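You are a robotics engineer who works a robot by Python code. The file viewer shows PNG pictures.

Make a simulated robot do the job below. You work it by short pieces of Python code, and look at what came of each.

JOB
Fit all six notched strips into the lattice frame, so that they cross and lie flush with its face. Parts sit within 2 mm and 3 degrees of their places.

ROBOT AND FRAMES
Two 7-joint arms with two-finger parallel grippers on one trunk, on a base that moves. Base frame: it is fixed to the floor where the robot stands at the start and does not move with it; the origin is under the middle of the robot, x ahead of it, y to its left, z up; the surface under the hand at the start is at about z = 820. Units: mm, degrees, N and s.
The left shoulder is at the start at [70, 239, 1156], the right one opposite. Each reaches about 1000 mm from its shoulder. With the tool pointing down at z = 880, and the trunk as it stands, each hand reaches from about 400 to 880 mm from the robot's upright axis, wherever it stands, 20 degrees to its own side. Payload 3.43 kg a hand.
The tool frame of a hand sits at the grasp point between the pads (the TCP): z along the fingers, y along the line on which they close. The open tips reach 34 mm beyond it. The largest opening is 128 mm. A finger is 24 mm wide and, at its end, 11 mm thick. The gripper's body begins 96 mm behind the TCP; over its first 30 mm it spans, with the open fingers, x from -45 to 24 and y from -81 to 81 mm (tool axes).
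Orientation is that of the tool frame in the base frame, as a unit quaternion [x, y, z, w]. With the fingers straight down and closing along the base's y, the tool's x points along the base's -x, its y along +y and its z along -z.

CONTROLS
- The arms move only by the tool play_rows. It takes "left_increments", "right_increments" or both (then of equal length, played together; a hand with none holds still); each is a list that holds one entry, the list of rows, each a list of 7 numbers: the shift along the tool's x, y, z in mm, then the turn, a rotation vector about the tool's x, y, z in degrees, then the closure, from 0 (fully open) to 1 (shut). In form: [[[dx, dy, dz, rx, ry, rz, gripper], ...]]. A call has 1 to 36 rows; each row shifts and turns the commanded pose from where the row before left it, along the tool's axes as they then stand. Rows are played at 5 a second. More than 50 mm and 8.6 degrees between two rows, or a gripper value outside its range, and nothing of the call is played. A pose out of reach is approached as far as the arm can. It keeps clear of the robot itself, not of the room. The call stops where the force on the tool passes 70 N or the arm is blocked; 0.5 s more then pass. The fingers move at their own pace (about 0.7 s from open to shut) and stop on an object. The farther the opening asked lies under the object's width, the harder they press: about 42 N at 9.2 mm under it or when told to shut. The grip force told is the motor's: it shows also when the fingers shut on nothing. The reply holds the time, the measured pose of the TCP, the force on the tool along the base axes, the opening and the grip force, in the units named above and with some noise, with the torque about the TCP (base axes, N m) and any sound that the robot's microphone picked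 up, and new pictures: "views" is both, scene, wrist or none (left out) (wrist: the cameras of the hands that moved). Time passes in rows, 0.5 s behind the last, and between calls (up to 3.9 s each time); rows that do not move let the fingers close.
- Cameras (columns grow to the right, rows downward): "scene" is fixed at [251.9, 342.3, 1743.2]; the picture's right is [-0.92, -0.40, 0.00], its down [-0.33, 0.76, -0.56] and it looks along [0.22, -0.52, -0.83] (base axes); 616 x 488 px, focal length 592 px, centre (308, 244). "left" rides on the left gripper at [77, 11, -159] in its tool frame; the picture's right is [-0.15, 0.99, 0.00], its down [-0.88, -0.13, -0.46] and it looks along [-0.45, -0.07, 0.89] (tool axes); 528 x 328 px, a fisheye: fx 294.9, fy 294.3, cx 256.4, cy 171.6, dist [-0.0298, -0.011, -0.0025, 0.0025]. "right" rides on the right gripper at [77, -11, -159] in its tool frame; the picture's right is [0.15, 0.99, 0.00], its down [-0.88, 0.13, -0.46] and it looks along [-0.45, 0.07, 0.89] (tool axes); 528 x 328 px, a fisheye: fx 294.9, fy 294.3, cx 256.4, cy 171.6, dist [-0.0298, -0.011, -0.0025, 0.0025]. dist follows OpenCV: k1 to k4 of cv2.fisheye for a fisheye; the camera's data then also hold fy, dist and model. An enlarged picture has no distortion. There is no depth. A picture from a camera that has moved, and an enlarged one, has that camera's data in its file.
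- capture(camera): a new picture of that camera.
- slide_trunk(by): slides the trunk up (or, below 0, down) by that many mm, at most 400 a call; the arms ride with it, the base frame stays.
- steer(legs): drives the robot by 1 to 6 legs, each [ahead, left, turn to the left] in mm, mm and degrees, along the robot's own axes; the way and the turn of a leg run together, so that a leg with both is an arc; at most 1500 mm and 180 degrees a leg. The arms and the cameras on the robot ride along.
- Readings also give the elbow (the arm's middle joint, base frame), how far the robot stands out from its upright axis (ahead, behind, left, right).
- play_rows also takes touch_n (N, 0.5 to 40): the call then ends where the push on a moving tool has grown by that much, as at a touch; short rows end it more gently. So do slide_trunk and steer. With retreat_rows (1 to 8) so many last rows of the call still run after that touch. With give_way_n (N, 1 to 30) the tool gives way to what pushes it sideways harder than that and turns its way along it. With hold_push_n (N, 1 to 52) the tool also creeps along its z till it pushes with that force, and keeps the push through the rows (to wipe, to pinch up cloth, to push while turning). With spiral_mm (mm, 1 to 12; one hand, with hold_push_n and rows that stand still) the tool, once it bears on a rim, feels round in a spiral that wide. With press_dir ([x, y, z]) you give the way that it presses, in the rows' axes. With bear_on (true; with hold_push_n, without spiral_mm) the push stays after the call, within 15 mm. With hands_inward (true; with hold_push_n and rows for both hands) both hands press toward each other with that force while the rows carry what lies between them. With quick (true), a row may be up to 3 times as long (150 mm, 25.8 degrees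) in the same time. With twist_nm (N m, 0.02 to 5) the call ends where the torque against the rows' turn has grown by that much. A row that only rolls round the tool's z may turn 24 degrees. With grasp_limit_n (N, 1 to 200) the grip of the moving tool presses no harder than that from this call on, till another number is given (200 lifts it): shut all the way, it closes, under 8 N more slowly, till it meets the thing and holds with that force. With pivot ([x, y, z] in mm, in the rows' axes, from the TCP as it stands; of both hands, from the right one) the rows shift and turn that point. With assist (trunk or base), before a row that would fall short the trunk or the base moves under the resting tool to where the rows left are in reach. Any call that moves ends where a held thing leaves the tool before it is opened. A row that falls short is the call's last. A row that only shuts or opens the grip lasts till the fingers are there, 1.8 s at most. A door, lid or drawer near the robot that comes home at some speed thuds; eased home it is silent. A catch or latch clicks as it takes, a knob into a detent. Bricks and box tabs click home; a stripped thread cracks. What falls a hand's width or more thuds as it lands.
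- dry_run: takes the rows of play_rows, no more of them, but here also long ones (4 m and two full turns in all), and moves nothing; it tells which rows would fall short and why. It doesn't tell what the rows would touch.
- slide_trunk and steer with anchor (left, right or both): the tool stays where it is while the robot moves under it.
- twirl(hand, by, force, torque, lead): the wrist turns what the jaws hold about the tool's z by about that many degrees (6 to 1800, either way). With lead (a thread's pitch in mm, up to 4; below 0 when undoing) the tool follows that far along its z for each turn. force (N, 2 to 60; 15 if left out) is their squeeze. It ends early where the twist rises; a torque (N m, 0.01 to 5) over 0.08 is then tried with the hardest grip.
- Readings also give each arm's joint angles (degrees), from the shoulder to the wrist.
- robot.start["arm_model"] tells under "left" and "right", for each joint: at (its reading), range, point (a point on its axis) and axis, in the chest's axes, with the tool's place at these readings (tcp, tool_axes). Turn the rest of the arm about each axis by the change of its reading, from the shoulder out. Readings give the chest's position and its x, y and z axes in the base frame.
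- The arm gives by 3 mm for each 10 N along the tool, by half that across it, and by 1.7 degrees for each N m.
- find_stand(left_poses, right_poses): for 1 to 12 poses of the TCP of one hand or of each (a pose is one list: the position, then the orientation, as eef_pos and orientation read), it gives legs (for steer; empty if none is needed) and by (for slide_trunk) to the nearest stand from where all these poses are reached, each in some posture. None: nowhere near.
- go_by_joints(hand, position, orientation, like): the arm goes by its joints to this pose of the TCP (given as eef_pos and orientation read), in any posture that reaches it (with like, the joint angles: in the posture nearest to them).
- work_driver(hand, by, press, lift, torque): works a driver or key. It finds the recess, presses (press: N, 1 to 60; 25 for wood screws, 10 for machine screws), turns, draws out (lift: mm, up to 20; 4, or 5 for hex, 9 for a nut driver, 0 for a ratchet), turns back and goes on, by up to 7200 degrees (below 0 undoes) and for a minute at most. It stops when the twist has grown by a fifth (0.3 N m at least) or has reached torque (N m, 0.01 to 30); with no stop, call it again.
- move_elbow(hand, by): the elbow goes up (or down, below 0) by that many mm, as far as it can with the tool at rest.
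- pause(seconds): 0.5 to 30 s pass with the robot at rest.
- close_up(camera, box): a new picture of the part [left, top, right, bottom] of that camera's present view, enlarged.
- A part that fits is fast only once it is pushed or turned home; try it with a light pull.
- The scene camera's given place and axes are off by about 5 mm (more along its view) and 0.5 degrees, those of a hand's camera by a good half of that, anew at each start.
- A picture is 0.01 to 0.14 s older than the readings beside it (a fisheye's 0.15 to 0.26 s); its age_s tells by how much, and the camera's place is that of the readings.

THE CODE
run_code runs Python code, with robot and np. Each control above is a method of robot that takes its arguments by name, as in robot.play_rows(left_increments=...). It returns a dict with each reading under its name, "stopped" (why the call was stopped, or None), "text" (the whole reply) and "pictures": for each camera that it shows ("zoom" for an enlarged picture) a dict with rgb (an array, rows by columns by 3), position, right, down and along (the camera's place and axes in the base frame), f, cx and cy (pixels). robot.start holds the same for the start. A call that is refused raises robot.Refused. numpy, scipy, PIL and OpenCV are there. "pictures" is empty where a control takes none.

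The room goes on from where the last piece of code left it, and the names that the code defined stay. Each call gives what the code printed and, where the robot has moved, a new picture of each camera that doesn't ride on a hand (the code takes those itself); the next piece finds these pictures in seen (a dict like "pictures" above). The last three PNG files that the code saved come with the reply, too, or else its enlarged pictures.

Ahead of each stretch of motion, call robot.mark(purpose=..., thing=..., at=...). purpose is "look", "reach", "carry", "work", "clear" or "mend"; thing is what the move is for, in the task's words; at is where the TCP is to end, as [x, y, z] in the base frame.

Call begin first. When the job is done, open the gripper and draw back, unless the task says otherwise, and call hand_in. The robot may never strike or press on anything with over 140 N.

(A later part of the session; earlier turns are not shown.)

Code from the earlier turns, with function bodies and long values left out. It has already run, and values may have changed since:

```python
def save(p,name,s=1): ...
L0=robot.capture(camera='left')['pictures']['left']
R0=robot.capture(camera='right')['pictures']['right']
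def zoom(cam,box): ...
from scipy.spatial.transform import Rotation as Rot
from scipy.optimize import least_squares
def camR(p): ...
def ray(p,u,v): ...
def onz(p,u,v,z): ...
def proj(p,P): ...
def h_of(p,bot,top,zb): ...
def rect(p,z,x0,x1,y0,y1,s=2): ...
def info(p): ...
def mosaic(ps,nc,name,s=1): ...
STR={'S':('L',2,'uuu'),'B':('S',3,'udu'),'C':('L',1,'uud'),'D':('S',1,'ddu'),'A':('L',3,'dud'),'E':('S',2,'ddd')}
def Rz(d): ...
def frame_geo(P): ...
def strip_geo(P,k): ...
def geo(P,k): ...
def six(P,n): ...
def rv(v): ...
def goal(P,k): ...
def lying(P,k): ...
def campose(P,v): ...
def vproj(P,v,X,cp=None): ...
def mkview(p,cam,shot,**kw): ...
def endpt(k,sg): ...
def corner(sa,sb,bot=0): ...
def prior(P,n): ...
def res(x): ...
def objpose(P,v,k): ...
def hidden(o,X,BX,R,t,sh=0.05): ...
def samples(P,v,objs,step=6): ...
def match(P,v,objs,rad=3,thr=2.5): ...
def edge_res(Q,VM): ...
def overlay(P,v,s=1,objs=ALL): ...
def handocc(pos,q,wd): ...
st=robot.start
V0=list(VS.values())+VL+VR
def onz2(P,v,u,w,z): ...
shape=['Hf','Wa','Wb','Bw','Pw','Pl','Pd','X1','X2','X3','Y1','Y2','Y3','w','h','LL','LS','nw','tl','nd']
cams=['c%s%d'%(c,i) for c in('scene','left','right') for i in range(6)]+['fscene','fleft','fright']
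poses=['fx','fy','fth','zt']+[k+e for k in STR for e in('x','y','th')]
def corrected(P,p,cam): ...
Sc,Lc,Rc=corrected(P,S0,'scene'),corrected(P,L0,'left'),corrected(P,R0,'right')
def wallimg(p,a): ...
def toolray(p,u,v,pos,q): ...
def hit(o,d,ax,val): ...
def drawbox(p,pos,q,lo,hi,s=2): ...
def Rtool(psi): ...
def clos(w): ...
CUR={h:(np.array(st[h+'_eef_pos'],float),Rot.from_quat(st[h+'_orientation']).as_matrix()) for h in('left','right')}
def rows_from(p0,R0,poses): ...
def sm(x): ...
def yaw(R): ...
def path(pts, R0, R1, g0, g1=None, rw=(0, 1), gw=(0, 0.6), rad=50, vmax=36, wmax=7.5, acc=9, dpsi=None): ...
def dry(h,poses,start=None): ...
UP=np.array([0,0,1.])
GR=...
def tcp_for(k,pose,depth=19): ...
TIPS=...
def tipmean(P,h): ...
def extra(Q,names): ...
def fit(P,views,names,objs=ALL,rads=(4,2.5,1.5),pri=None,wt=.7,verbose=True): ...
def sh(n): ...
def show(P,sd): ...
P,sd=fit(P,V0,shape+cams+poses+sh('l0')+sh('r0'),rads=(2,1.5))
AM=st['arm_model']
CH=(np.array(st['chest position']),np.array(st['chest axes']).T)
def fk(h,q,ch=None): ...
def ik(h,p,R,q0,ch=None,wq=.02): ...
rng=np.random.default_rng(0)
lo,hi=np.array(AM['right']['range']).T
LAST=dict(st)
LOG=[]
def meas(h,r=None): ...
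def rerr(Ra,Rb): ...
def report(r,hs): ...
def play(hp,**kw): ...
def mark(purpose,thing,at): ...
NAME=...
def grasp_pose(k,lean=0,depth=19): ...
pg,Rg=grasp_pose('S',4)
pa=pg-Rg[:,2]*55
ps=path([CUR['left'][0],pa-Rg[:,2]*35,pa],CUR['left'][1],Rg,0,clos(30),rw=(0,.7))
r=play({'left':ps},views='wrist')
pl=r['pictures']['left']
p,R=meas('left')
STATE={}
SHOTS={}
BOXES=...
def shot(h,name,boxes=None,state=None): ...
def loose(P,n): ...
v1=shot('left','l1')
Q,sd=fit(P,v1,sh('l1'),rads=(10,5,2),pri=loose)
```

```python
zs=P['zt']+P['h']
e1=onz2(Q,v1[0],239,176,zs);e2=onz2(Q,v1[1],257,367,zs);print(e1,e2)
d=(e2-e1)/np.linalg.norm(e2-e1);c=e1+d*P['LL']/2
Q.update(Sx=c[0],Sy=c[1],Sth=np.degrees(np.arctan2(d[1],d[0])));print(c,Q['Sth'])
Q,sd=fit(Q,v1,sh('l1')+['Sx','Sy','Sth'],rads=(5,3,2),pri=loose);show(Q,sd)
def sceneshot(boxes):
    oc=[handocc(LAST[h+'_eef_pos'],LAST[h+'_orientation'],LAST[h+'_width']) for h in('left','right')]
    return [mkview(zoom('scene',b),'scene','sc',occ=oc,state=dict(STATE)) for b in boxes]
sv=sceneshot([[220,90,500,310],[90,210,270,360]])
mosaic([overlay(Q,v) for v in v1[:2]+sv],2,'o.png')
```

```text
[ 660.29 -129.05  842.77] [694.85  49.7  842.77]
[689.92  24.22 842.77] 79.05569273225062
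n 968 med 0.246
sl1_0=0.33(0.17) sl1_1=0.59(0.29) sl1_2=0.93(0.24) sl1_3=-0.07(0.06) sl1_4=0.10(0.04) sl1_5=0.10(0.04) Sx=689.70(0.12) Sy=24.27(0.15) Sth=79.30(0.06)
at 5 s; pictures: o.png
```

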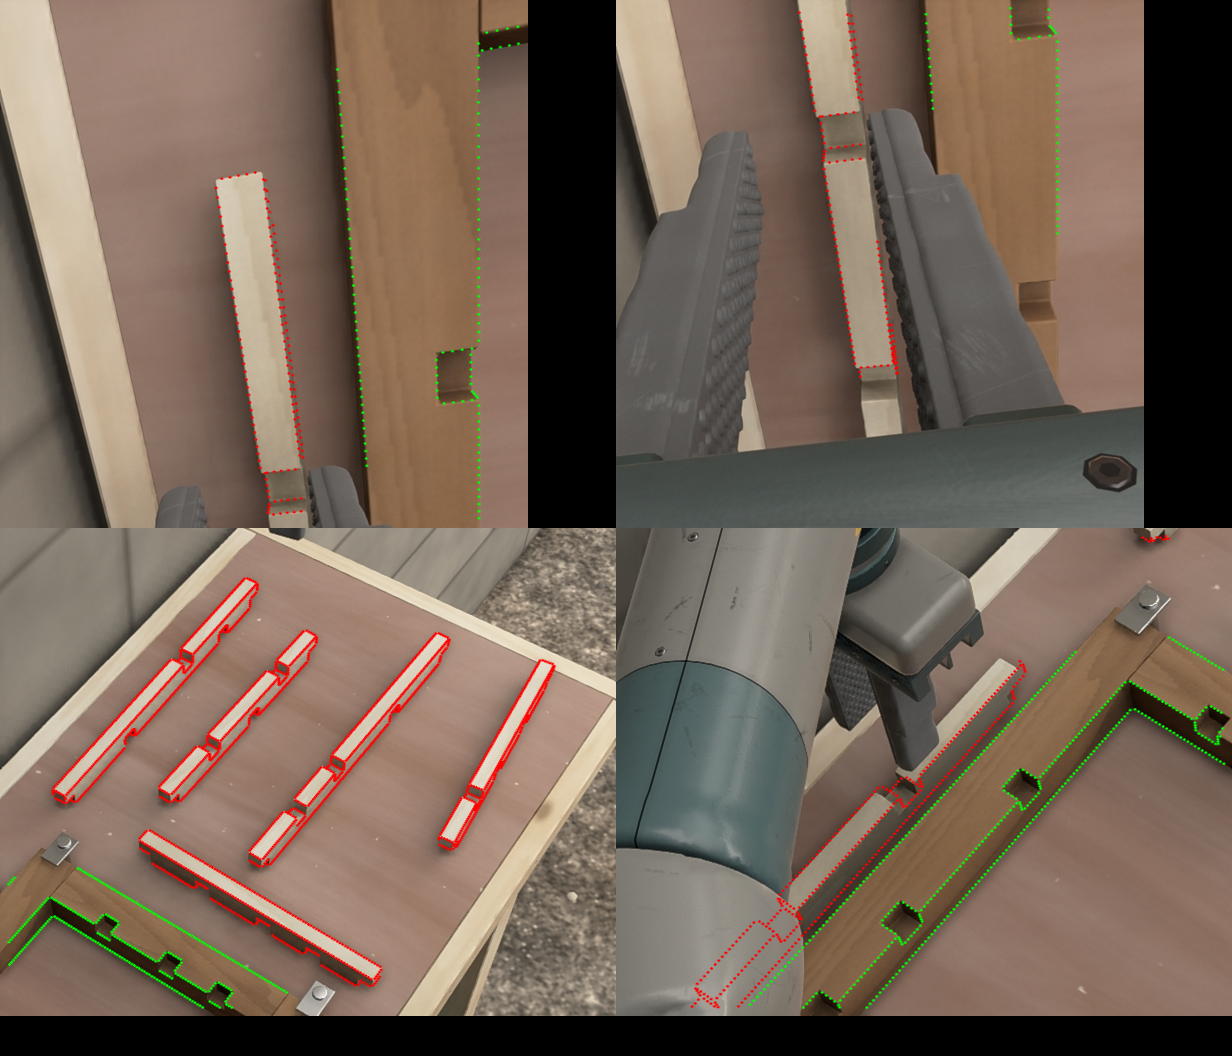

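```python
for e in('x','y','th'): Q['S0'+e]=P['S'+e]
for v in V0: v['state']={'S':lambda P,v:lying(P,'S0')}
P,sd=fit(Q,V0+v1,shape+cams+poses+['S0x','S0y','S0th']+sh('l0')+sh('r0')+sh('l1'),rads=(2,1.5));show(P,sd)
MN={}
for h,p in(('left',L0),('right',R0)):
    pp,R=meas(h,st);MN[h]=(camR(p)@R,(p['position']-pp)@R)
def toolpose(P,v):
    s=six(P,'s'+v['shot']+'_');R0_=v['R0'];M,c=MN[v['cam']];Rt=(rv(s[3:])@R0_).T@M
    return np.array(v['p']['position'])+R0_.T@s[:3]-Rt@c,Rt
CUR['left']=toolpose(P,v1[0]);print(CUR['left'][0])
pg,Rg=grasp_pose('S',0);print(pg)
ps=path([CUR['left'][0],pg+UP*55,pg+UP*30],CUR['left'][1],Rg,clos(30),clos(24),rw=(.2,.9));print(len(ps))
mark('reach',NAME['S'],pg)
r=play({'left':ps})
v2=shot('left','l2')
Q,sd=fit(P,v2,sh('l2'),rads=(8,4,2),pri=loose);show(Q,sd)
tp=toolpose(Q,v2[0]);print('vision-cmd',tp[0]-CUR['left'][0],rerr(tp[1],CUR['left'][1]))
mosaic([overlay(Q,v) for v in v2[:4]],2,'o.png')
```

```text
n 17181 med 0.121
Hf=28.95(0.08) Wa=208.78(0.33) Wb=289.20(0.47) Bw=35.36(0.07) Pw=15.50(0.07) Pl=12.45(0.05) Pd=11.90(0.12) X1=50.09(0.11) X2=-11.98(0.07) X3=-60.03(0.12) Y1=95.14(0.17) Y2=35.01(0.09) Y3=-60.16(0.13) w=13.60(0.03) h=23.27(0.07) LL=311.97(0.54) LS=231.82(0.40) nw=15.34(0.07) tl=12.46(0.12) nd=12.10(0.09) cscene0=0.01(0.96) cscene1=-1.77(0.96) cscene2=-0.33(2.50) cscene3=0.41(0.03) cscene4=0.23(0.06) cscene5=-0.33(0.08) cleft0=-2.55(0.37) cleft1=-2.98(0.47) cleft2=-0.63(1.51) cleft3=-0.38(0.08) cleft4=-0.16(0.08) cleft5=0.07(0.10) cright0=2.25(0.52) cright1=2.73(0.48) cright2=4.34(1.80) cright3=-0.27(0.10) cright4=0.15(0.10) cright5=0.03(0.11) fscene=0.24(0.15) fleft=-0.55(0.12) fright=-0.09(0.18) fx=519.70(0.51) fy=24.73(0.42) fth=-11.50(0.09) zt=819.09(1.39) Sx=689.99(0.49) Sy=23.92(0.47) Sth=79.25(0.11) Bx=527.10(0.81) By=-389.64(0.65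) Bth=77.31(0.09) Cx=420.25(0.90) Cy=-396.42(0.66) Cth=77.15(0.09) Dx=299.35(1.07) Dy=-438.50(0.77) Dth=263.52(0.10) Ax=607.93(0.77) Ay=-392.96(0.69) Ath=-100.48(0.09) Ex=437.17(0.69) Ey=-202.58(0.46) Eth=-12.51(0.09) S0x=687.35(0.48) S0y=-45.44(0.44) S0th=78.71(0.09) sl0_0=-0.14(0.37) sl0_1=0.12(0.35) sl0_2=-0.21(0.35) sl0_3=-0.00(0.07) sl0_4=-0.09(0.07) sl0_5=-0.02(0.07) sr0_0=0.06(0.38) sr0_1=-0.05(0.38) sr0_2=0.03(0.40) sr0_3=-0.09(0.09) sr0_4=0.03(0.09) sr0_5=0.01(0.09) sl1_0=0.01(0.37) sl1_1=0.01(0.35) sl1_2=0.22(0.35) sl1_3=-0.02(0.07) sl1_4=0.07(0.07) sl1_5=0.04(0.07)
[679.93 -43.79 913.46]
[689.99  23.92 857.36]
6
t 6.3 stopped None [("left joints allow a turn about the tool's z of", [130.0, -210.0])] chest [5.3, -1.4, 1157.0]
  left pos [691.3  23.4 888.5] err [ 1.31 -0.52  1.14] rot err [ 0.23 -0.1   0.2 ] F [-0.3, -0.1, 0.6] T [0.06, -0.04, -0.04] w 25.5 g 0.0 q [90.2, 12.8, -95.1, 74.0, -88.8, 85.1, -39.3]
n 924 med 0.261
sl2_0=1.02(0.17) sl2_1=2.61(0.25) sl2_2=-2.51(0.24) sl2_3=-0.07(0.06) sl2_4=0.15(0.04) sl2_5=0.15(0.03)
vision-cmd [ 0.36 -1.01  4.59] [ 0.03 -0.26  0.18]
at 6 s; pictures: scene, o.png
```

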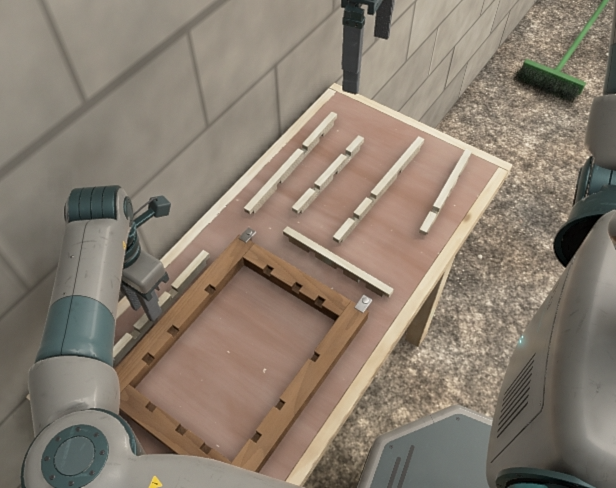

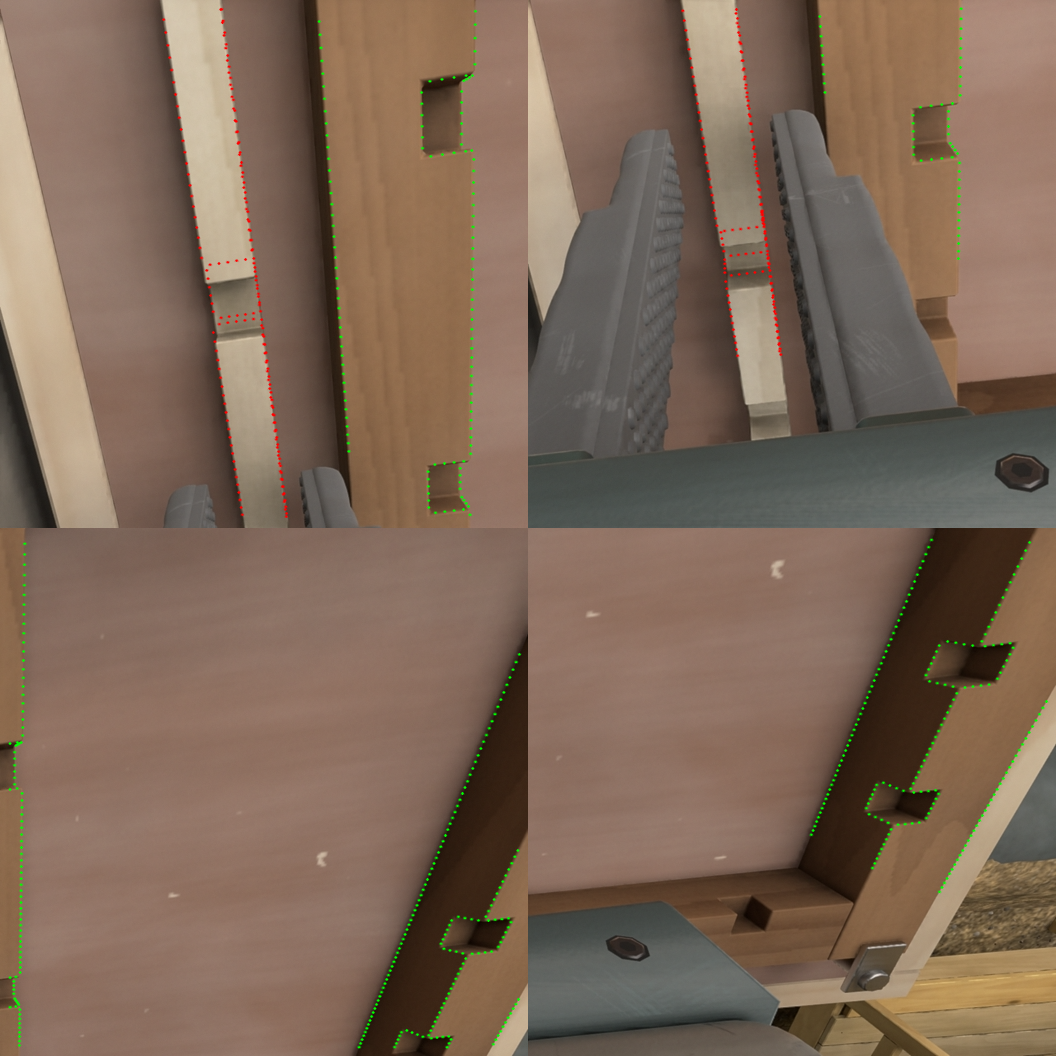

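```python
for e in('x','y','th'): P['S1'+e]=P['S'+e]
for v in v1: v['state']={'S':lambda P,v:lying(P,'S1')}
Q=dict(P);Q['Sy']+=5;Q['Sx']+=.3
Q,sd=fit(Q,v2,sh('l2')+['Sx','Sy','Sth'],rads=(8,4,2),pri=loose);show(Q,sd)
tp=toolpose(Q,v2[0]);print('vision-cmd',tp[0]-CUR['left'][0],rerr(tp[1],CUR['left'][1]))
sv=sceneshot([[160,230,260,310]])
Q2,sd=fit(Q,sv,['Sx','Sy'],rads=(8,4,2));show(Q2,sd)
print(sv[0]['p']['age_s'],v2[0]['p']['age_s'])
mosaic([overlay(Q,v) for v in v2[:2]+sv],3,'o.png')
```

```text
n 962 med 0.205
sl2_0=0.72(0.14) sl2_1=2.28(0.26) sl2_2=-1.32(0.24) sl2_3=-0.10(0.06) sl2_4=-0.03(0.04) sl2_5=0.08(0.04) Sx=690.40(0.08) Sy=28.59(0.14) Sth=79.24(0.05)
vision-cmd [ 0.19 -0.76  3.35] [ 0.07 -0.08  0.2 ]
n 332 med 0.278
Sx=690.23(0.07) Sy=28.67(0.19)
0.096 0.184
at 6 s; pictures: o.png
```

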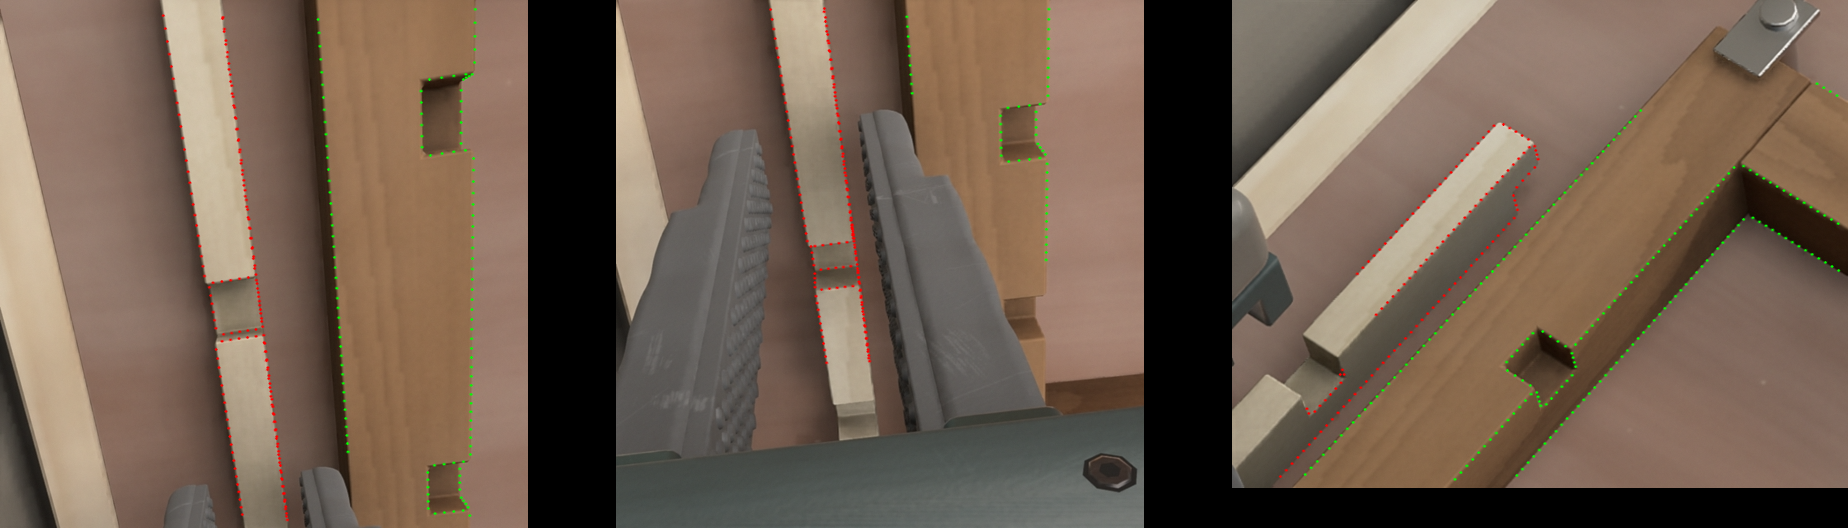

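```python
for e in('x','y','th'): P['S'+e]=Q['S'+e]
report(robot.pause(seconds=.5),['left'])
v3=shot('left','l3')
Q,sd=fit(P,v3,sh('l3'),rads=(8,4,2),pri=loose);show(Q,sd)
tp=toolpose(Q,v3[0]);print('vision-cmd',tp[0]-CUR['left'][0],rerr(tp[1],CUR['left'][1]))
CAL=['l0','r0','l3'];CV=V0+v3
P,sd=fit(Q,CV,shape+cams+poses+['S0x','S0y','S0th']+sum([sh(n) for n in CAL],[]),rads=(2,1.5));show(P,sd)
tp=toolpose(P,v3[0]);print('vision-cmd',tp[0]-CUR['left'][0],rerr(tp[1],CUR['left'][1]))
```

```text
t 6.8 stopped None [('left_mean force', [-0.04, -0.28, -0.21]), ('right_mean force', [-0.09, -0.34, 0.05])] chest [5.3, -1.3, 1157.0]
  left pos [691.2  23.8 888.3] err [ 1.21 -0.12  0.94] rot err [ 0.23 -0.1   0.2 ] F [0.3, -0.1, 0.8] T [0.01, 0.04, -0.01] w 25.5 g 0.1 q [90.2, 12.8, -95.1, 74.1, -88.9, 85.1, -39.2]
n 959 med 0.229
sl3_0=1.05(0.12) sl3_1=1.28(0.21) sl3_2=-0.16(0.18) sl3_3=-0.05(0.05) sl3_4=-0.03(0.03) sl3_5=0.07(0.03)
vision-cmd [-0.25 -0.51  1.76] [ 0.14 -0.11  0.2 ]
n 17123 med 0.121
Hf=29.01(0.07) Wa=208.94(0.32) Wb=289.36(0.45) Bw=35.37(0.06) Pw=15.50(0.07) Pl=12.43(0.05) Pd=11.93(0.12) X1=50.13(0.11) X2=-11.98(0.08) X3=-60.06(0.12) Y1=95.18(0.16) Y2=35.02(0.09) Y3=-60.18(0.15) w=13.60(0.03) h=23.31(0.07) LL=312.12(0.51) LS=231.95(0.38) nw=15.35(0.07) tl=12.47(0.12) nd=12.12(0.09) cscene0=-0.75(0.91) cscene1=-1.34(0.93) cscene2=1.12(2.41) cscene3=0.42(0.03) cscene4=0.22(0.06) cscene5=-0.37(0.08) cleft0=-2.59(0.36) cleft1=-2.95(0.46) cleft2=0.46(1.42) cleft3=-0.38(0.07) cleft4=-0.19(0.08) cleft5=0.03(0.10) cright0=2.08(0.52) cright1=2.49(0.48) cright2=5.74(1.72) cright3=-0.26(0.10) cright4=0.14(0.10) cright5=0.00(0.11) fscene=0.21(0.16) fleft=-0.44(0.13) fright=-0.06(0.18) fx=520.56(0.46) fy=24.60(0.41) fth=-11.55(0.09) zt=817.28(1.33) Sx=691.39(0.45) Sy=28.27(0.47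) Sth=79.16(0.10) Bx=527.68(0.81) By=-389.98(0.65) Bth=77.27(0.09) Cx=420.76(0.89) Cy=-396.67(0.66) Cth=77.11(0.09) Dx=299.76(1.04) Dy=-438.70(0.76) Dth=263.48(0.10) Ax=608.55(0.78) Ay=-393.34(0.69) Ath=-100.52(0.09) Ex=437.83(0.66) Ey=-202.76(0.46) Eth=-12.55(0.09) S0x=688.28(0.45) S0y=-45.72(0.45) S0th=78.67(0.09) sl0_0=-0.12(0.37) sl0_1=0.07(0.35) sl0_2=0.01(0.35) sl0_3=0.01(0.07) sl0_4=-0.05(0.07) sl0_5=-0.03(0.07) sr0_0=-0.07(0.39) sr0_1=-0.12(0.38) sr0_2=0.04(0.40) sr0_3=-0.10(0.09) sr0_4=0.06(0.09) sr0_5=0.01(0.09) sl3_0=0.06(0.37) sl3_1=0.22(0.34) sl3_2=0.03(0.35) sl3_3=0.00(0.07) sl3_4=0.00(0.07) sl3_5=0.03(0.07)
vision-cmd [ 0.55 -1.52  1.18] [ 0.18 -0.14  0.16]
at 7 s; pictures: scene, 073_zoom.png, 074_zoom.png, 075_zoom.png
```

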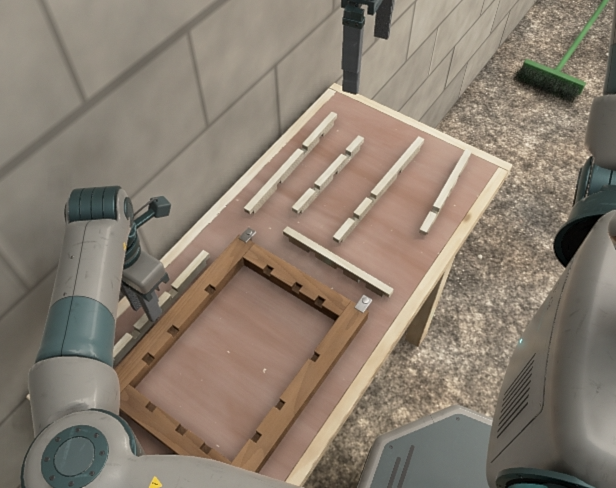

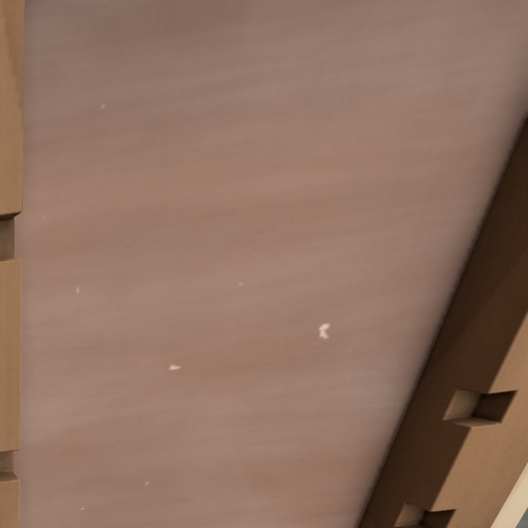

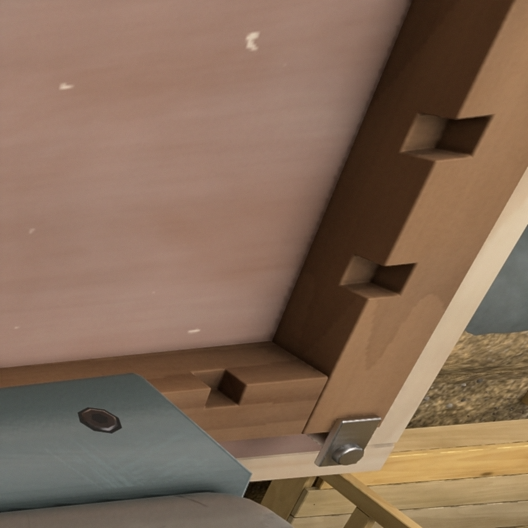

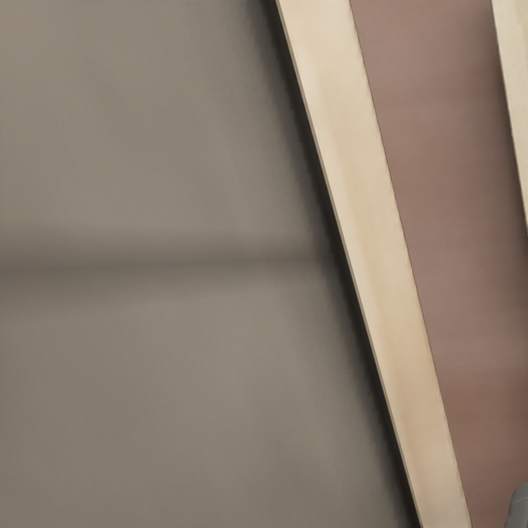

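```python
CUR['left']=toolpose(P,v3[0])
pg,Rg=grasp_pose('S',0,17);print(pg)
ps=path([CUR['left'][0],pg+UP*18,pg],CUR['left'][1],Rg,clos(24),vmax=12,acc=6)
ps+=[(pg,Rg,clos(24)),(pg,Rg,1.),(pg,Rg,1.)]
mark('reach',NAME['S'],pg)
r=play({'left':ps})
v4=shot('left','l4',BOXES['left'][:4])
Q,sd=fit(P,v4,sh('l4')+['Sx','Sy','Sth'],rads=(8,4,2),pri=loose);show(Q,sd)
tp=toolpose(Q,v4[0]);print('vision-cmd',tp[0]-CUR['left'][0],rerr(tp[1],CUR['left'][1]))
mosaic([overlay(Q,v) for v in v4[:2]],2,'o.png')
```

```text
[691.39  28.27 857.59]
t 9.0 stopped None [('left_mean force', [-0.01, 0.08, -0.01]), ('right_mean force', [-0.08, 0.12, 0.09]), ("left joints allow a turn about the tool's z of", [130.0, -210.0])] chest [5.2, -1.2, 1157.0]
  left pos [691.7  29.7 856.8] err [ 0.31  1.43 -0.79] rot err [ 0.16 -0.02  0.29] F [-0.3, -0.1, 1.5] T [0.15, -0.06, -0.01] w 13.0 g 41.6 q [87.7, 13.1, -96.0, 73.2, -90.3, 83.1, -40.3]
n 595 med 0.22
sl4_0=-1.83(0.10) sl4_1=1.07(0.28) sl4_2=0.27(0.20) sl4_3=0.00(0.07) sl4_4=-0.12(0.04) sl4_5=0.02(0.04) Sx=692.71(0.10) Sy=28.51(0.13) Sth=79.36(0.07)
vision-cmd [ 1.46  0.62 -0.46] [0.14 0.38 0.25]
at 9 s; pictures: scene, o.png
```

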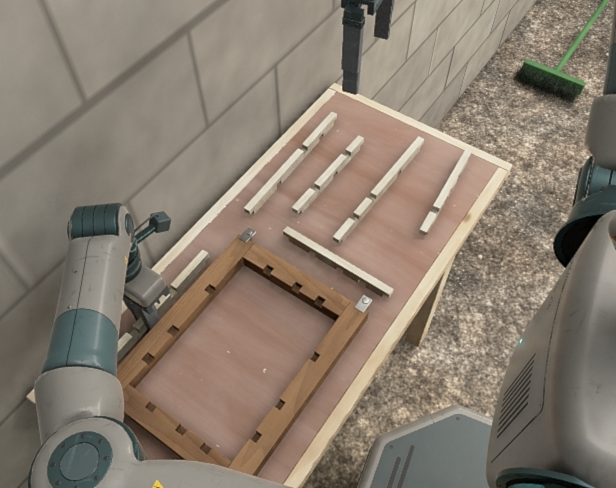

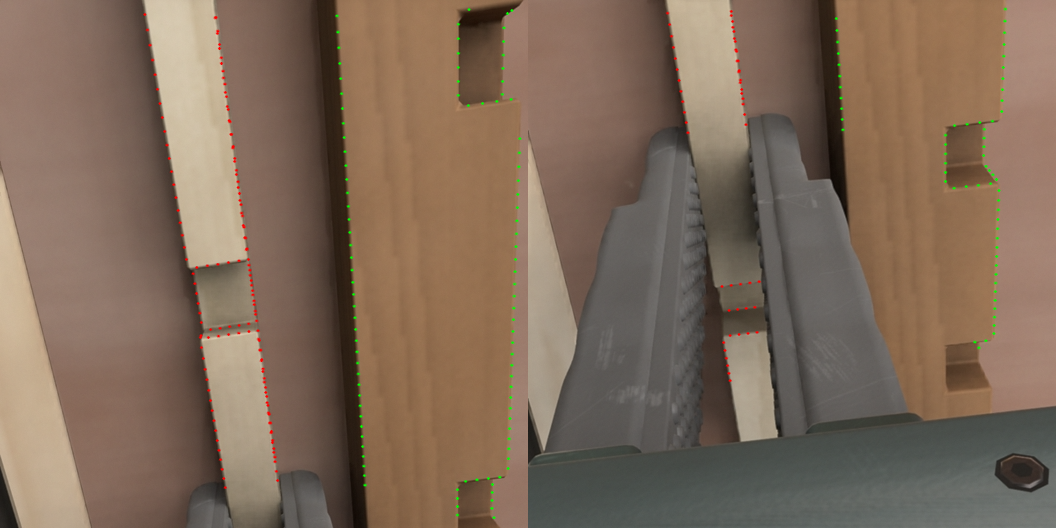

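```python
INH={}
def set_inhand(k,Q,v):
    pt,Rt=toolpose(Q,v);R,t=lying(Q,k);INH[k]=(Rt.T@R,Rt.T@(t-pt));print('in hand',INH[k][1],rerr(INH[k][0],Rtool(GR[k][2]).T))
def inhand(P,k):
    d=six(P,'h'+k+'~');R,t=INH[k];g=np.array([GR[k][1],0,-9.]);Rd=rv(d[3:]);return R@Rd,t+R@(d[:3]+g-Rd@g)
def heldpose(P,k,v0):
    pt,Rt=toolpose(P,v0);R,t=inhand(P,k);return Rt@R,pt+Rt@t
def tool_for(P,k,dz):
    R,t=goal(P,k);Ri,ti=inhand(P,k);Rt=R@Ri.T;return t+UP*dz-Rt@ti,Rt
def loose(P,n):
    if n[0]=='s' and '_' in n: return P[n]/([5]*3+[2]*3)[int(n[-1])]
    if '~' in n: return P[n]/([.5,.5,.4,.3,.5,.5])[int(n[-1])]
    return prior(P,n)
def endboxes(k,dz,r=30):
    R,t=goal(P,k);L=(P['LL'] if STR[k][0]=='L' else P['LS'])/2-15;out=[]
    for sg in(1,-1):
        u,v=proj(Sc,t+R[:,0]*sg*L+UP*dz/2);v=min(v,488-r*.8);out.append([int(u-r),int(v-r*.8),int(u+r),int(v+r*.8)])
    return out
def strip_err(Q,k,pose):
    R,t=pose;Rg,tg=goal(Q,k);e=(t-tg)@Rg;a=np.degrees(Rot.from_matrix(Rg.T@R).as_rotvec());L=(Q['LL'] if STR[k][0]=='L' else Q['LS'])/2
    print(k,'off (along, across, up)',e,'roll,pitch,yaw',a,'| ends',[(t+R[:,0]*s*L-tg-Rg[:,0]*s*L)@Rg for s in(1,-1)])
HB={'left':[[170,0,350,130],[190,110,370,260],[330,0,500,140],[370,90,528,250],[30,0,210,140],[20,120,200,270]],'right':[[170,0,350,130],[150,110,330,260],[320,0,500,140],[330,110,510,270],[20,0,190,140],[0,90,160,250]]}
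def heldshot(k,name,dz,use=(0,1),draw=True):
    h=GR[k][0];vs=shot(h,name,HB[h]);f=lambda P,v:heldpose(P,k,vs[0]);sv=sceneshot(endboxes(k,dz))
    for v in vs+sv: v['state'][k]=f
    hn=['h%s~%d'%(k,i) for i in range(6)];objs=['F',k]+[j for j in STATE if STATE[j]=='lying']
    Q,_=fit(P,vs,sh(name),objs=['F'],rads=(10,5),pri=loose,verbose=False)
    Q,sd=fit(Q,vs,sh(name)+hn,objs=objs,rads=(5,3,2),pri=loose);show(Q,sd);strip_err(Q,k,f(Q,0))
    if draw: mosaic([overlay(Q,v) for v in vs],3,'o.png',.8);mosaic([overlay(Q,v) for v in sv],2,'o2.png')
    return Q,vs,sv
set_inhand('S',Q,v4[0]);CUR['left']=toolpose(Q,v4[0])
ph,Rh=tool_for(P,'S',28);p0=CUR['left'][0]
ps=path([p0,p0+UP*62,ph+UP*26,ph],CUR['left'][1],Rh,1,rw=(.2,.8),rad=24,vmax=30);ps+=[ps[-1]]*3
mark('carry',NAME['S'],tool_for(P,'S',0)[0])
r=play({'left':ps})
Q,v5,s5=heldshot('S','l5',28)
```

```text
in hand [ 0.41 -0.03 16.54] [0.4  0.07 0.06]
t 12.1 stopped None [('left_mean force', [0.25, 0.01, -0.74]), ('right_mean force', [0.09, 0.18, -0.32]), ("left joints allow a turn about the tool's z of", [160.0, -180.0])] chest [4.7, -0.9, 1155.4]
  left pos [508.5  29.3 888.8] err [-0.48  1.93 -2.03] rot err [-0.38 -0.27  0.13] F [0.6, -0.2, 0.7] T [-0.02, -0.01, 0.01] w 13.0 g 41.7 q [91.4, 21.8, -96.2, 113.1, -91.1, 83.9, -10.2]
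n 1219 med 0.222
sl5_0=-0.69(0.34) sl5_1=0.27(0.21) sl5_2=-0.38(0.08) sl5_3=-0.05(0.05) sl5_4=-0.07(0.06) sl5_5=-0.10(0.04) hS~0=-0.14(0.12) hS~1=0.23(0.06) hS~2=0.34(0.30) hS~3=0.06(0.16) hS~4=0.39(0.32) hS~5=-0.07(0.05)
S off (along, across, up) [ 1.53  1.14 26.85] roll,pitch,yaw [-0.03  0.79 -0.12] | ends [array([ 1.52,  0.81, 24.69]), array([ 1.55,  1.47, 29.01])]
at 12 s; pictures: scene, o.png, o2.png
```

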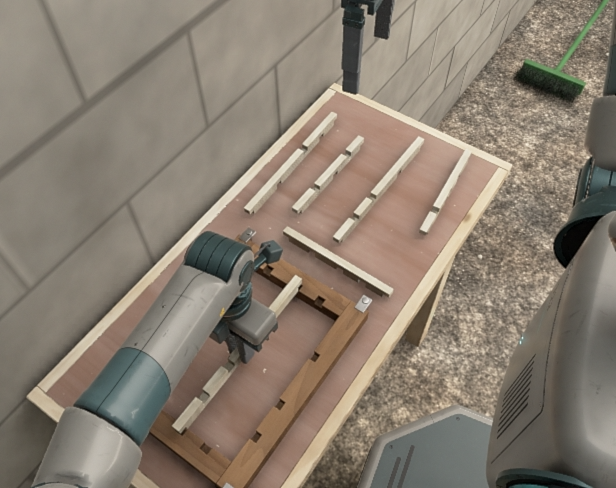

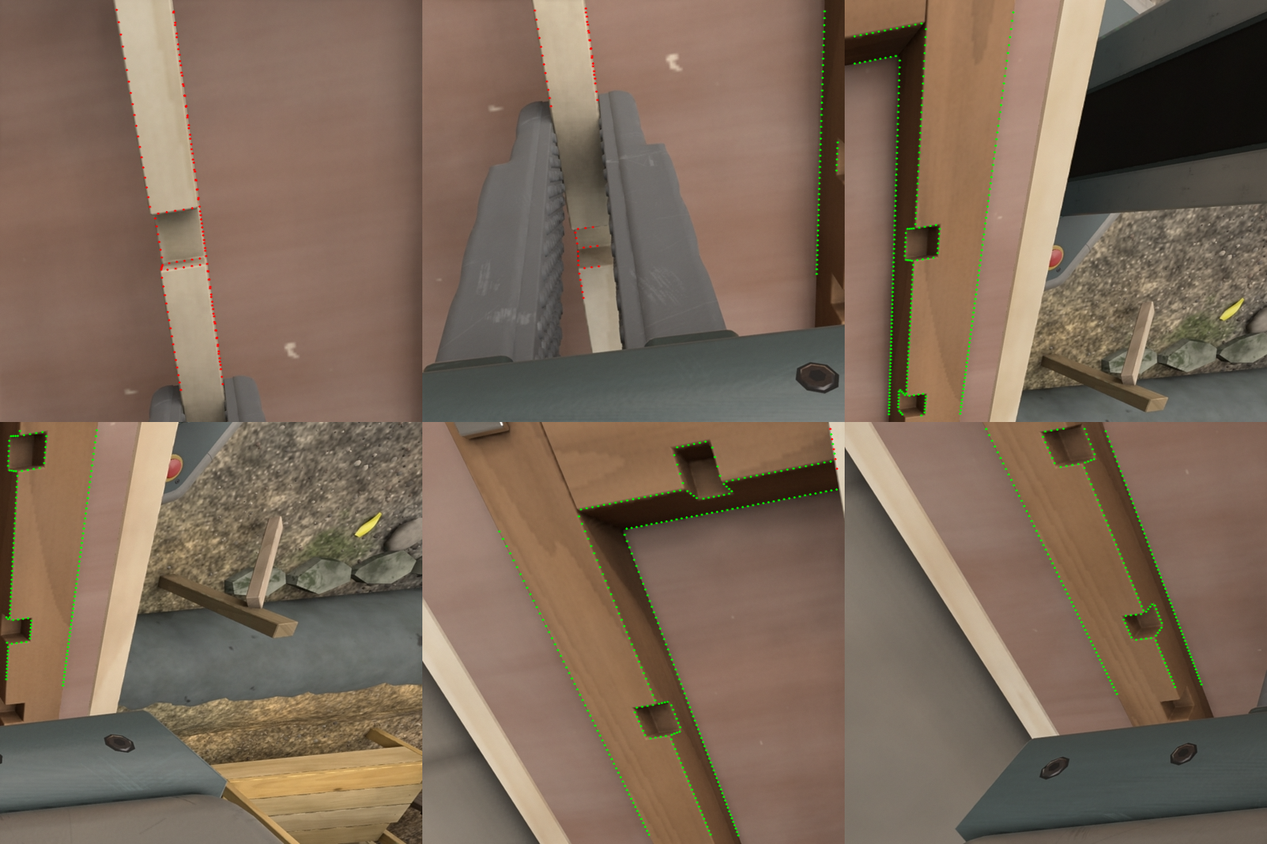

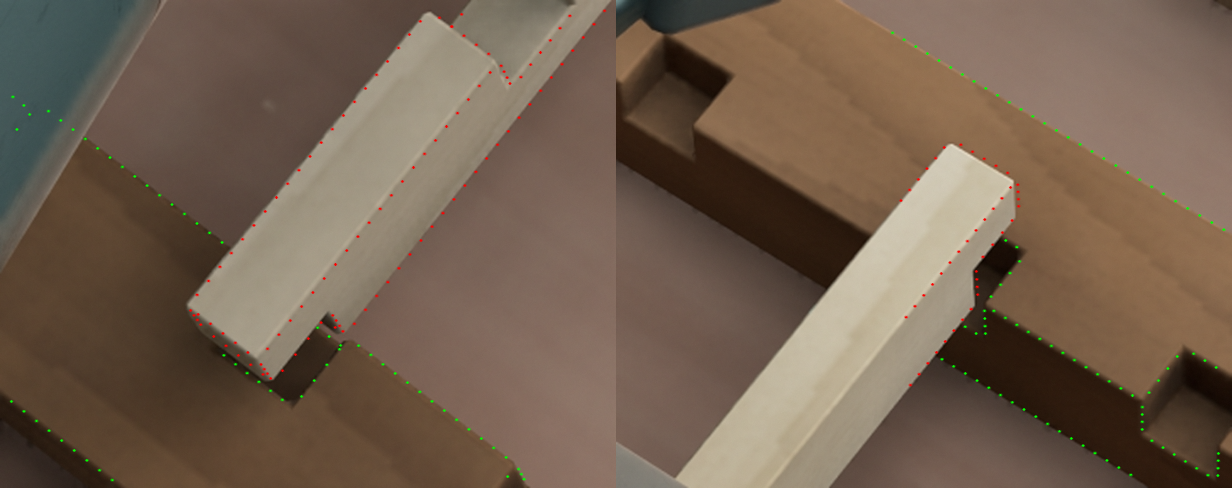

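```python
def vproj(P,v,X,cp=None):
    R,o=cp or campose(P,v);q=(X-o)@R.T;p=v['p'];c=v['cam'];f=p['f']*(1+P.get('f'+c,0)/100)
    return np.stack([p['cx']+f*(q[...,0]/q[...,2]+P.get('u'+c,0)/100),p['cy']+f*(q[...,1]/q[...,2]+P.get('v'+c,0)/100)],-1)
def tipmean(P,h):
    R=Rot.from_quat(st[h+'_orientation']).as_matrix();pos=np.array(st[h+'_eef_pos']);X=[]
    for v,a,b in TIPS[h]:
        Rc_,o=campose(P,v);p=v['p'];f=p['f']*(1+P['f'+h]/100);d=Rc_.T@np.array([(a-p['cx'])/f-P.get('u'+h,0)/100,(b-p['cy'])/f-P.get('v'+h,0)/100,1]);X.append(hit((o-pos)@R,d@R,2,34))
    return np.mean(X,0)
pp_=[a+c for a in 'uv' for c in('scene','left','right')]
def prior2(P,n):
    if n in pp_: return P[n]/.5
    if '~' in n: return loose(P,n)
    if n[0]=='s' and '_' in n: return P[n]/([.6]*3+[.15]*3)[int(n[-1])]
    return prior(P,n)
hn=lambda k:['h%s~%d'%(k,i) for i in range(6)]
Qa,sd=fit(Q,v5+s5,sh('l5')+hn('S'),objs=['F','S'],rads=(5,3,2),pri=loose);show(Qa,sd);strip_err(Qa,'S',heldpose(Qa,'S',v5[0]))
Qb,sd=fit(Qa,CV+v5+s5,shape+cams+pp_+poses+['S0x','S0y','S0th']+sum([sh(n) for n in CAL+['l5']],[])+hn('S'),rads=(3,2),pri=prior2);show(Qb,sd);strip_err(Qb,'S',heldpose(Qb,'S',v5[0]))
mosaic([overlay(Qb,v) for v in s5],2,'o2.png')
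```

```text
n 1487 med 0.235
sl5_0=-1.06(0.20) sl5_1=0.38(0.18) sl5_2=-0.39(0.07) sl5_3=-0.07(0.05) sl5_4=-0.14(0.04) sl5_5=-0.13(0.03) hS~0=0.02(0.07) hS~1=0.21(0.05) hS~2=0.15(0.20) hS~3=0.08(0.12) hS~4=0.06(0.10) hS~5=-0.04(0.04)
S off (along, across, up) [ 1.65  0.99 26.69] roll,pitch,yaw [ 0.07  0.47 -0.09] | ends [array([ 1.65,  0.74, 25.42]), array([ 1.66,  1.25, 27.96])]
n 18783 med 0.131
Hf=29.06(0.08) Wa=209.31(0.40) Wb=290.00(0.55) Bw=35.46(0.07) Pw=15.53(0.07) Pl=12.46(0.05) Pd=11.92(0.10) X1=50.22(0.12) X2=-12.05(0.07) X3=-60.18(0.13) Y1=95.42(0.19) Y2=35.10(0.09) Y3=-60.42(0.14) w=13.63(0.03) h=23.34(0.07) LL=312.81(0.61) LS=232.36(0.46) nw=15.40(0.07) tl=12.48(0.09) nd=12.13(0.08) cscene0=-0.72(1.09) cscene1=-0.56(0.78) cscene2=0.16(3.08) cscene3=0.40(0.12) cscene4=0.35(0.10) cscene5=-0.37(0.08) cleft0=-2.86(0.38) cleft1=-2.95(0.39) cleft2=0.60(0.63) cleft3=-0.39(0.09) cleft4=-0.17(0.08) cleft5=-0.00(0.11) cright0=1.90(0.65) cright1=2.68(0.58) cright2=4.28(1.59) cright3=-0.10(0.13) cright4=0.09(0.12) cright5=-0.01(0.14) fscene=0.16(0.24) fleft=-0.63(0.16) fright=-0.04(0.23) uscene=-0.29(0.14) uleft=-0.12(0.07) uright=0.03(0.14) vscene=0.03(0.20) vleft=0.02(0.13) vright=0.30(0.18) fx=520.22(0.45) fy=24.74(0.44) fth=-11.54(0.09) zt=816.72(0.61) Sx=691.42(0.49) Sy=28.42(0.50) Sth=79.17(0.10) Bx=527.23(0.75) By=-390.83(0.82) Bth=77.26(0.10) Cx=420.13(0.83) Cy=-397.49(0.82) Cth=77.11(0.10) Dx=298.99(1.02) Dy=-439.51(0.93) Dth=263.48(0.10) Ax=608.28(0.74) Ay=-394.25(0.86) Ath=-100.53(0.10) Ex=437.29(0.61) Ey=-203.15(0.55) Eth=-12.57(0.10) S0x=688.28(0.48) S0y=-45.67(0.49) S0th=78.66(0.10) sl0_0=-0.11(0.46) sl0_1=-0.05(0.45) sl0_2=0.02(0.48) sl0_3=0.03(0.08) sl0_4=-0.06(0.08) sl0_5=-0.00(0.08) sr0_0=-0.26(0.55) sr0_1=-0.23(0.54) sr0_2=0.06(0.59) sr0_3=-0.15(0.12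) sr0_4=0.14(0.12) sr0_5=0.01(0.13) sl3_0=0.31(0.45) sl3_1=0.29(0.42) sl3_2=0.05(0.42) sl3_3=-0.00(0.08) sl3_4=0.05(0.08) sl3_5=0.07(0.08) sl5_0=-0.35(0.41) sl5_1=0.21(0.39) sl5_2=-0.08(0.40) sl5_3=-0.07(0.08) sl5_4=-0.09(0.08) sl5_5=-0.09(0.08) hS~0=0.07(0.30) hS~1=0.13(0.28) hS~2=0.05(0.38) hS~3=0.11(0.13) hS~4=0.10(0.14) hS~5=-0.07(0.12)
S off (along, across, up) [ 1.71  1.01 26.74] roll,pitch,yaw [ 0.04  0.52 -0.11] | ends [array([ 1.71,  0.69, 25.33]), array([ 1.72,  1.32, 28.15])]
at 12 s; pictures: o2.png
```

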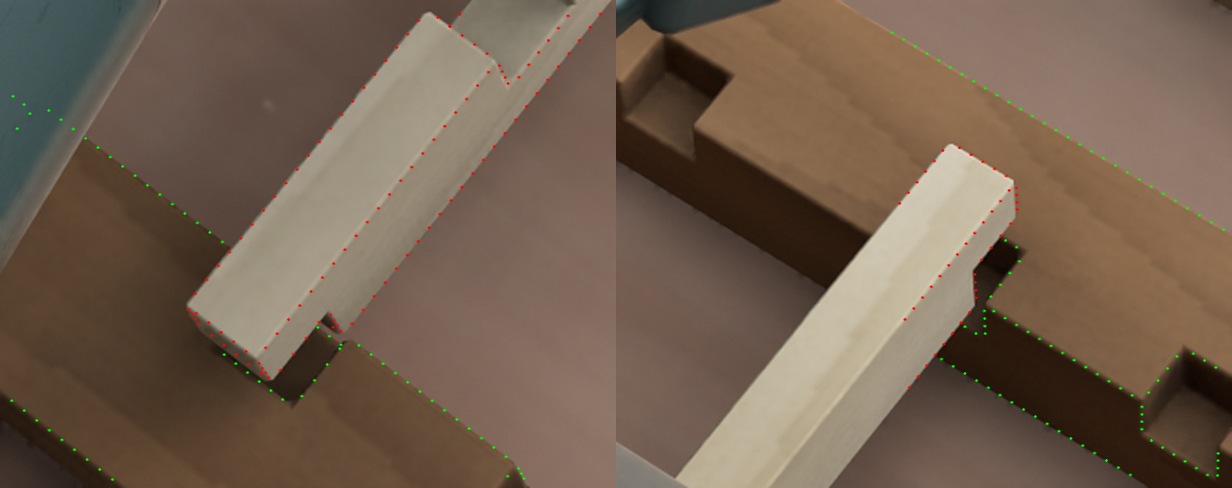

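```python
P=Qb;CV=CV+v5+s5;CAL.append('l5')
def heldshot(k,name,dz,use=(0,1),draw=2):
    h=GR[k][0];vs=shot(h,name,HB[h]);f=lambda P,v:heldpose(P,k,vs[0]);sv=sceneshot(endboxes(k,dz))
    for v in vs+sv: v['state'][k]=f
    objs=['F',k]
    Q,_=fit(P,vs,sh(name),objs=['F'],rads=(10,5),pri=loose,verbose=False)
    Q,sd=fit(Q,vs+[sv[i] for i in use],sh(name)+hn(k),objs=objs,rads=(6,3,2),pri=loose);print(six(Q,'s'+name+'_'),six(Q,'h'+k+'~'));strip_err(Q,k,f(Q,0))
    if draw>1: mosaic([overlay(Q,v) for v in vs],3,'o.png',.8)
    if draw: mosaic([overlay(Q,v) for v in sv],2,'o2.png')
    return Q,vs,sv
CUR['left']=toolpose(P,v5[0])
p1,R1=tool_for(P,'S',25.5)
r=play({'left':[(p1,R1,1)]*4})
Q,v6,s6=heldshot('S','l6',25,draw=1)
```

```text
t 13.0 stopped None [('left_mean force', [0.29, -0.28, -0.73]), ('right_mean force', [-0.13, 0.27, 0.18]), ("left joints allow a turn about the tool's z of", [160.0, -180.0])] chest [4.6, -0.8, 1155.4]
  left pos [508.5  29.7 887.9] err [-0.12  2.31  0.12] rot err [ 0.18 -0.36 -0.03] F [0.6, -0.1, 0.2] T [0.03, 0.0, 0.01] w 13.0 g 42.1 q [91.5, 21.0, -96.5, 112.7, -91.3, 84.4, -9.8]
n 1537 med 0.213
[ 0.41  0.02 -0.45 -0.09 -0.14 -0.06] [ 0.14  0.13 -0.23  0.13  0.13 -0.07]
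S off (along, across, up) [-0.77 -0.19 25.18] roll,pitch,yaw [-0.01 -0.18 -0.13] | ends [array([-0.77, -0.54, 25.66]), array([-0.77,  0.16, 24.7 ])]
at 13 s; pictures: scene, o2.png
```

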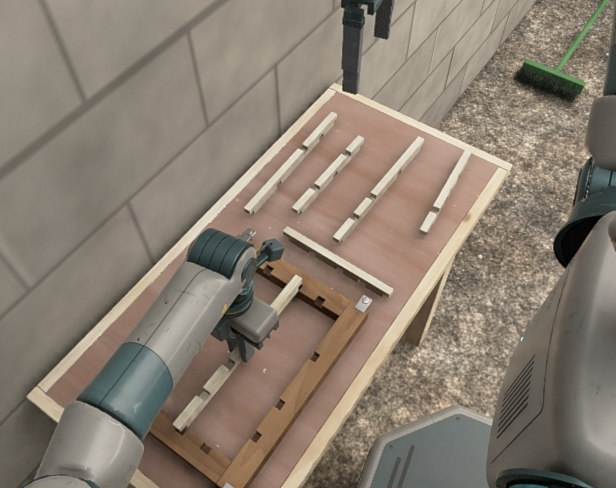

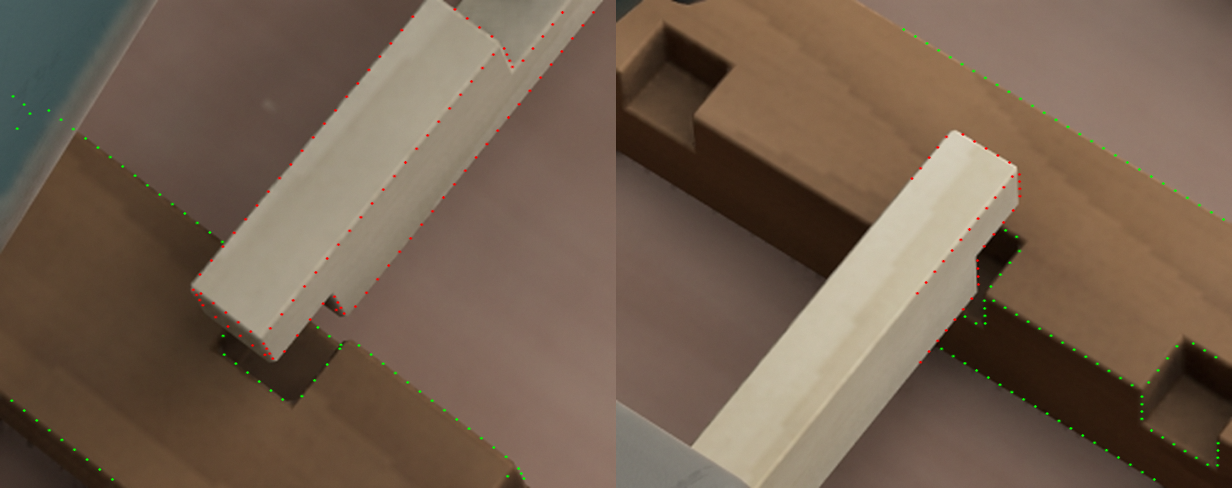

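```python
def lower(k,Q,v,dz,gain=.75,step=2.,touch=3.,tail=3):
    h=GR[k][0];CUR[h]=toolpose(Q,v);p0,R0_=CUR[h];z0=heldpose(Q,k,v)[1][2]-goal(Q,k)[1][2]
    p1,R1=tool_for(Q,k,z0);p1=p0+(p1-p0)*gain;R1=rv(rerr(R1,R0_)*gain)@R0_
    zs=[z0-.4,z0-1.2];n=int(np.ceil((zs[-1]-dz)/step));zs+=list(np.linspace(zs[-1],dz,n+1)[1:])+[dz]*tail
    return play({h:[(p1+UP*(z-z0),R1,1) for z in zs]},touch_n=touch)
r=lower('S',Q,v6[0],14.5)
Q,v7,s7=heldshot('S','l7',14,draw=1)
```

```text
t 15.2 stopped None [('left_mean force', [-0.02, -0.05, -0.41]), ('right_mean force', [0.22, -0.22, 0.38]), ("left joints allow a turn about the tool's z of", [160.0, -180.0])] chest [4.7, -0.9, 1155.4]
  left pos [506.8  28.4 878.8] err [-1.8   1.3   1.75] rot err [ 0.11 -0.33  0.  ] F [0.6, -0.1, -0.6] T [-0.02, 0.02, -0.01] w 13.0 g 42.1 q [90.5, 21.0, -97.1, 112.6, -92.4, 83.8, -9.7]
n 1483 med 0.226
[-0.4   0.46  0.16 -0.01 -0.02 -0.09] [ 0.03  0.11 -0.19  0.15  0.14 -0.04]
S off (along, across, up) [-0.86  0.67 14.59] roll,pitch,yaw [-0.02 -0.18 -0.08] | ends [array([-0.86,  0.45, 15.08]), array([-0.86,  0.88, 14.1 ])]
at 15 s; pictures: scene, o2.png
```

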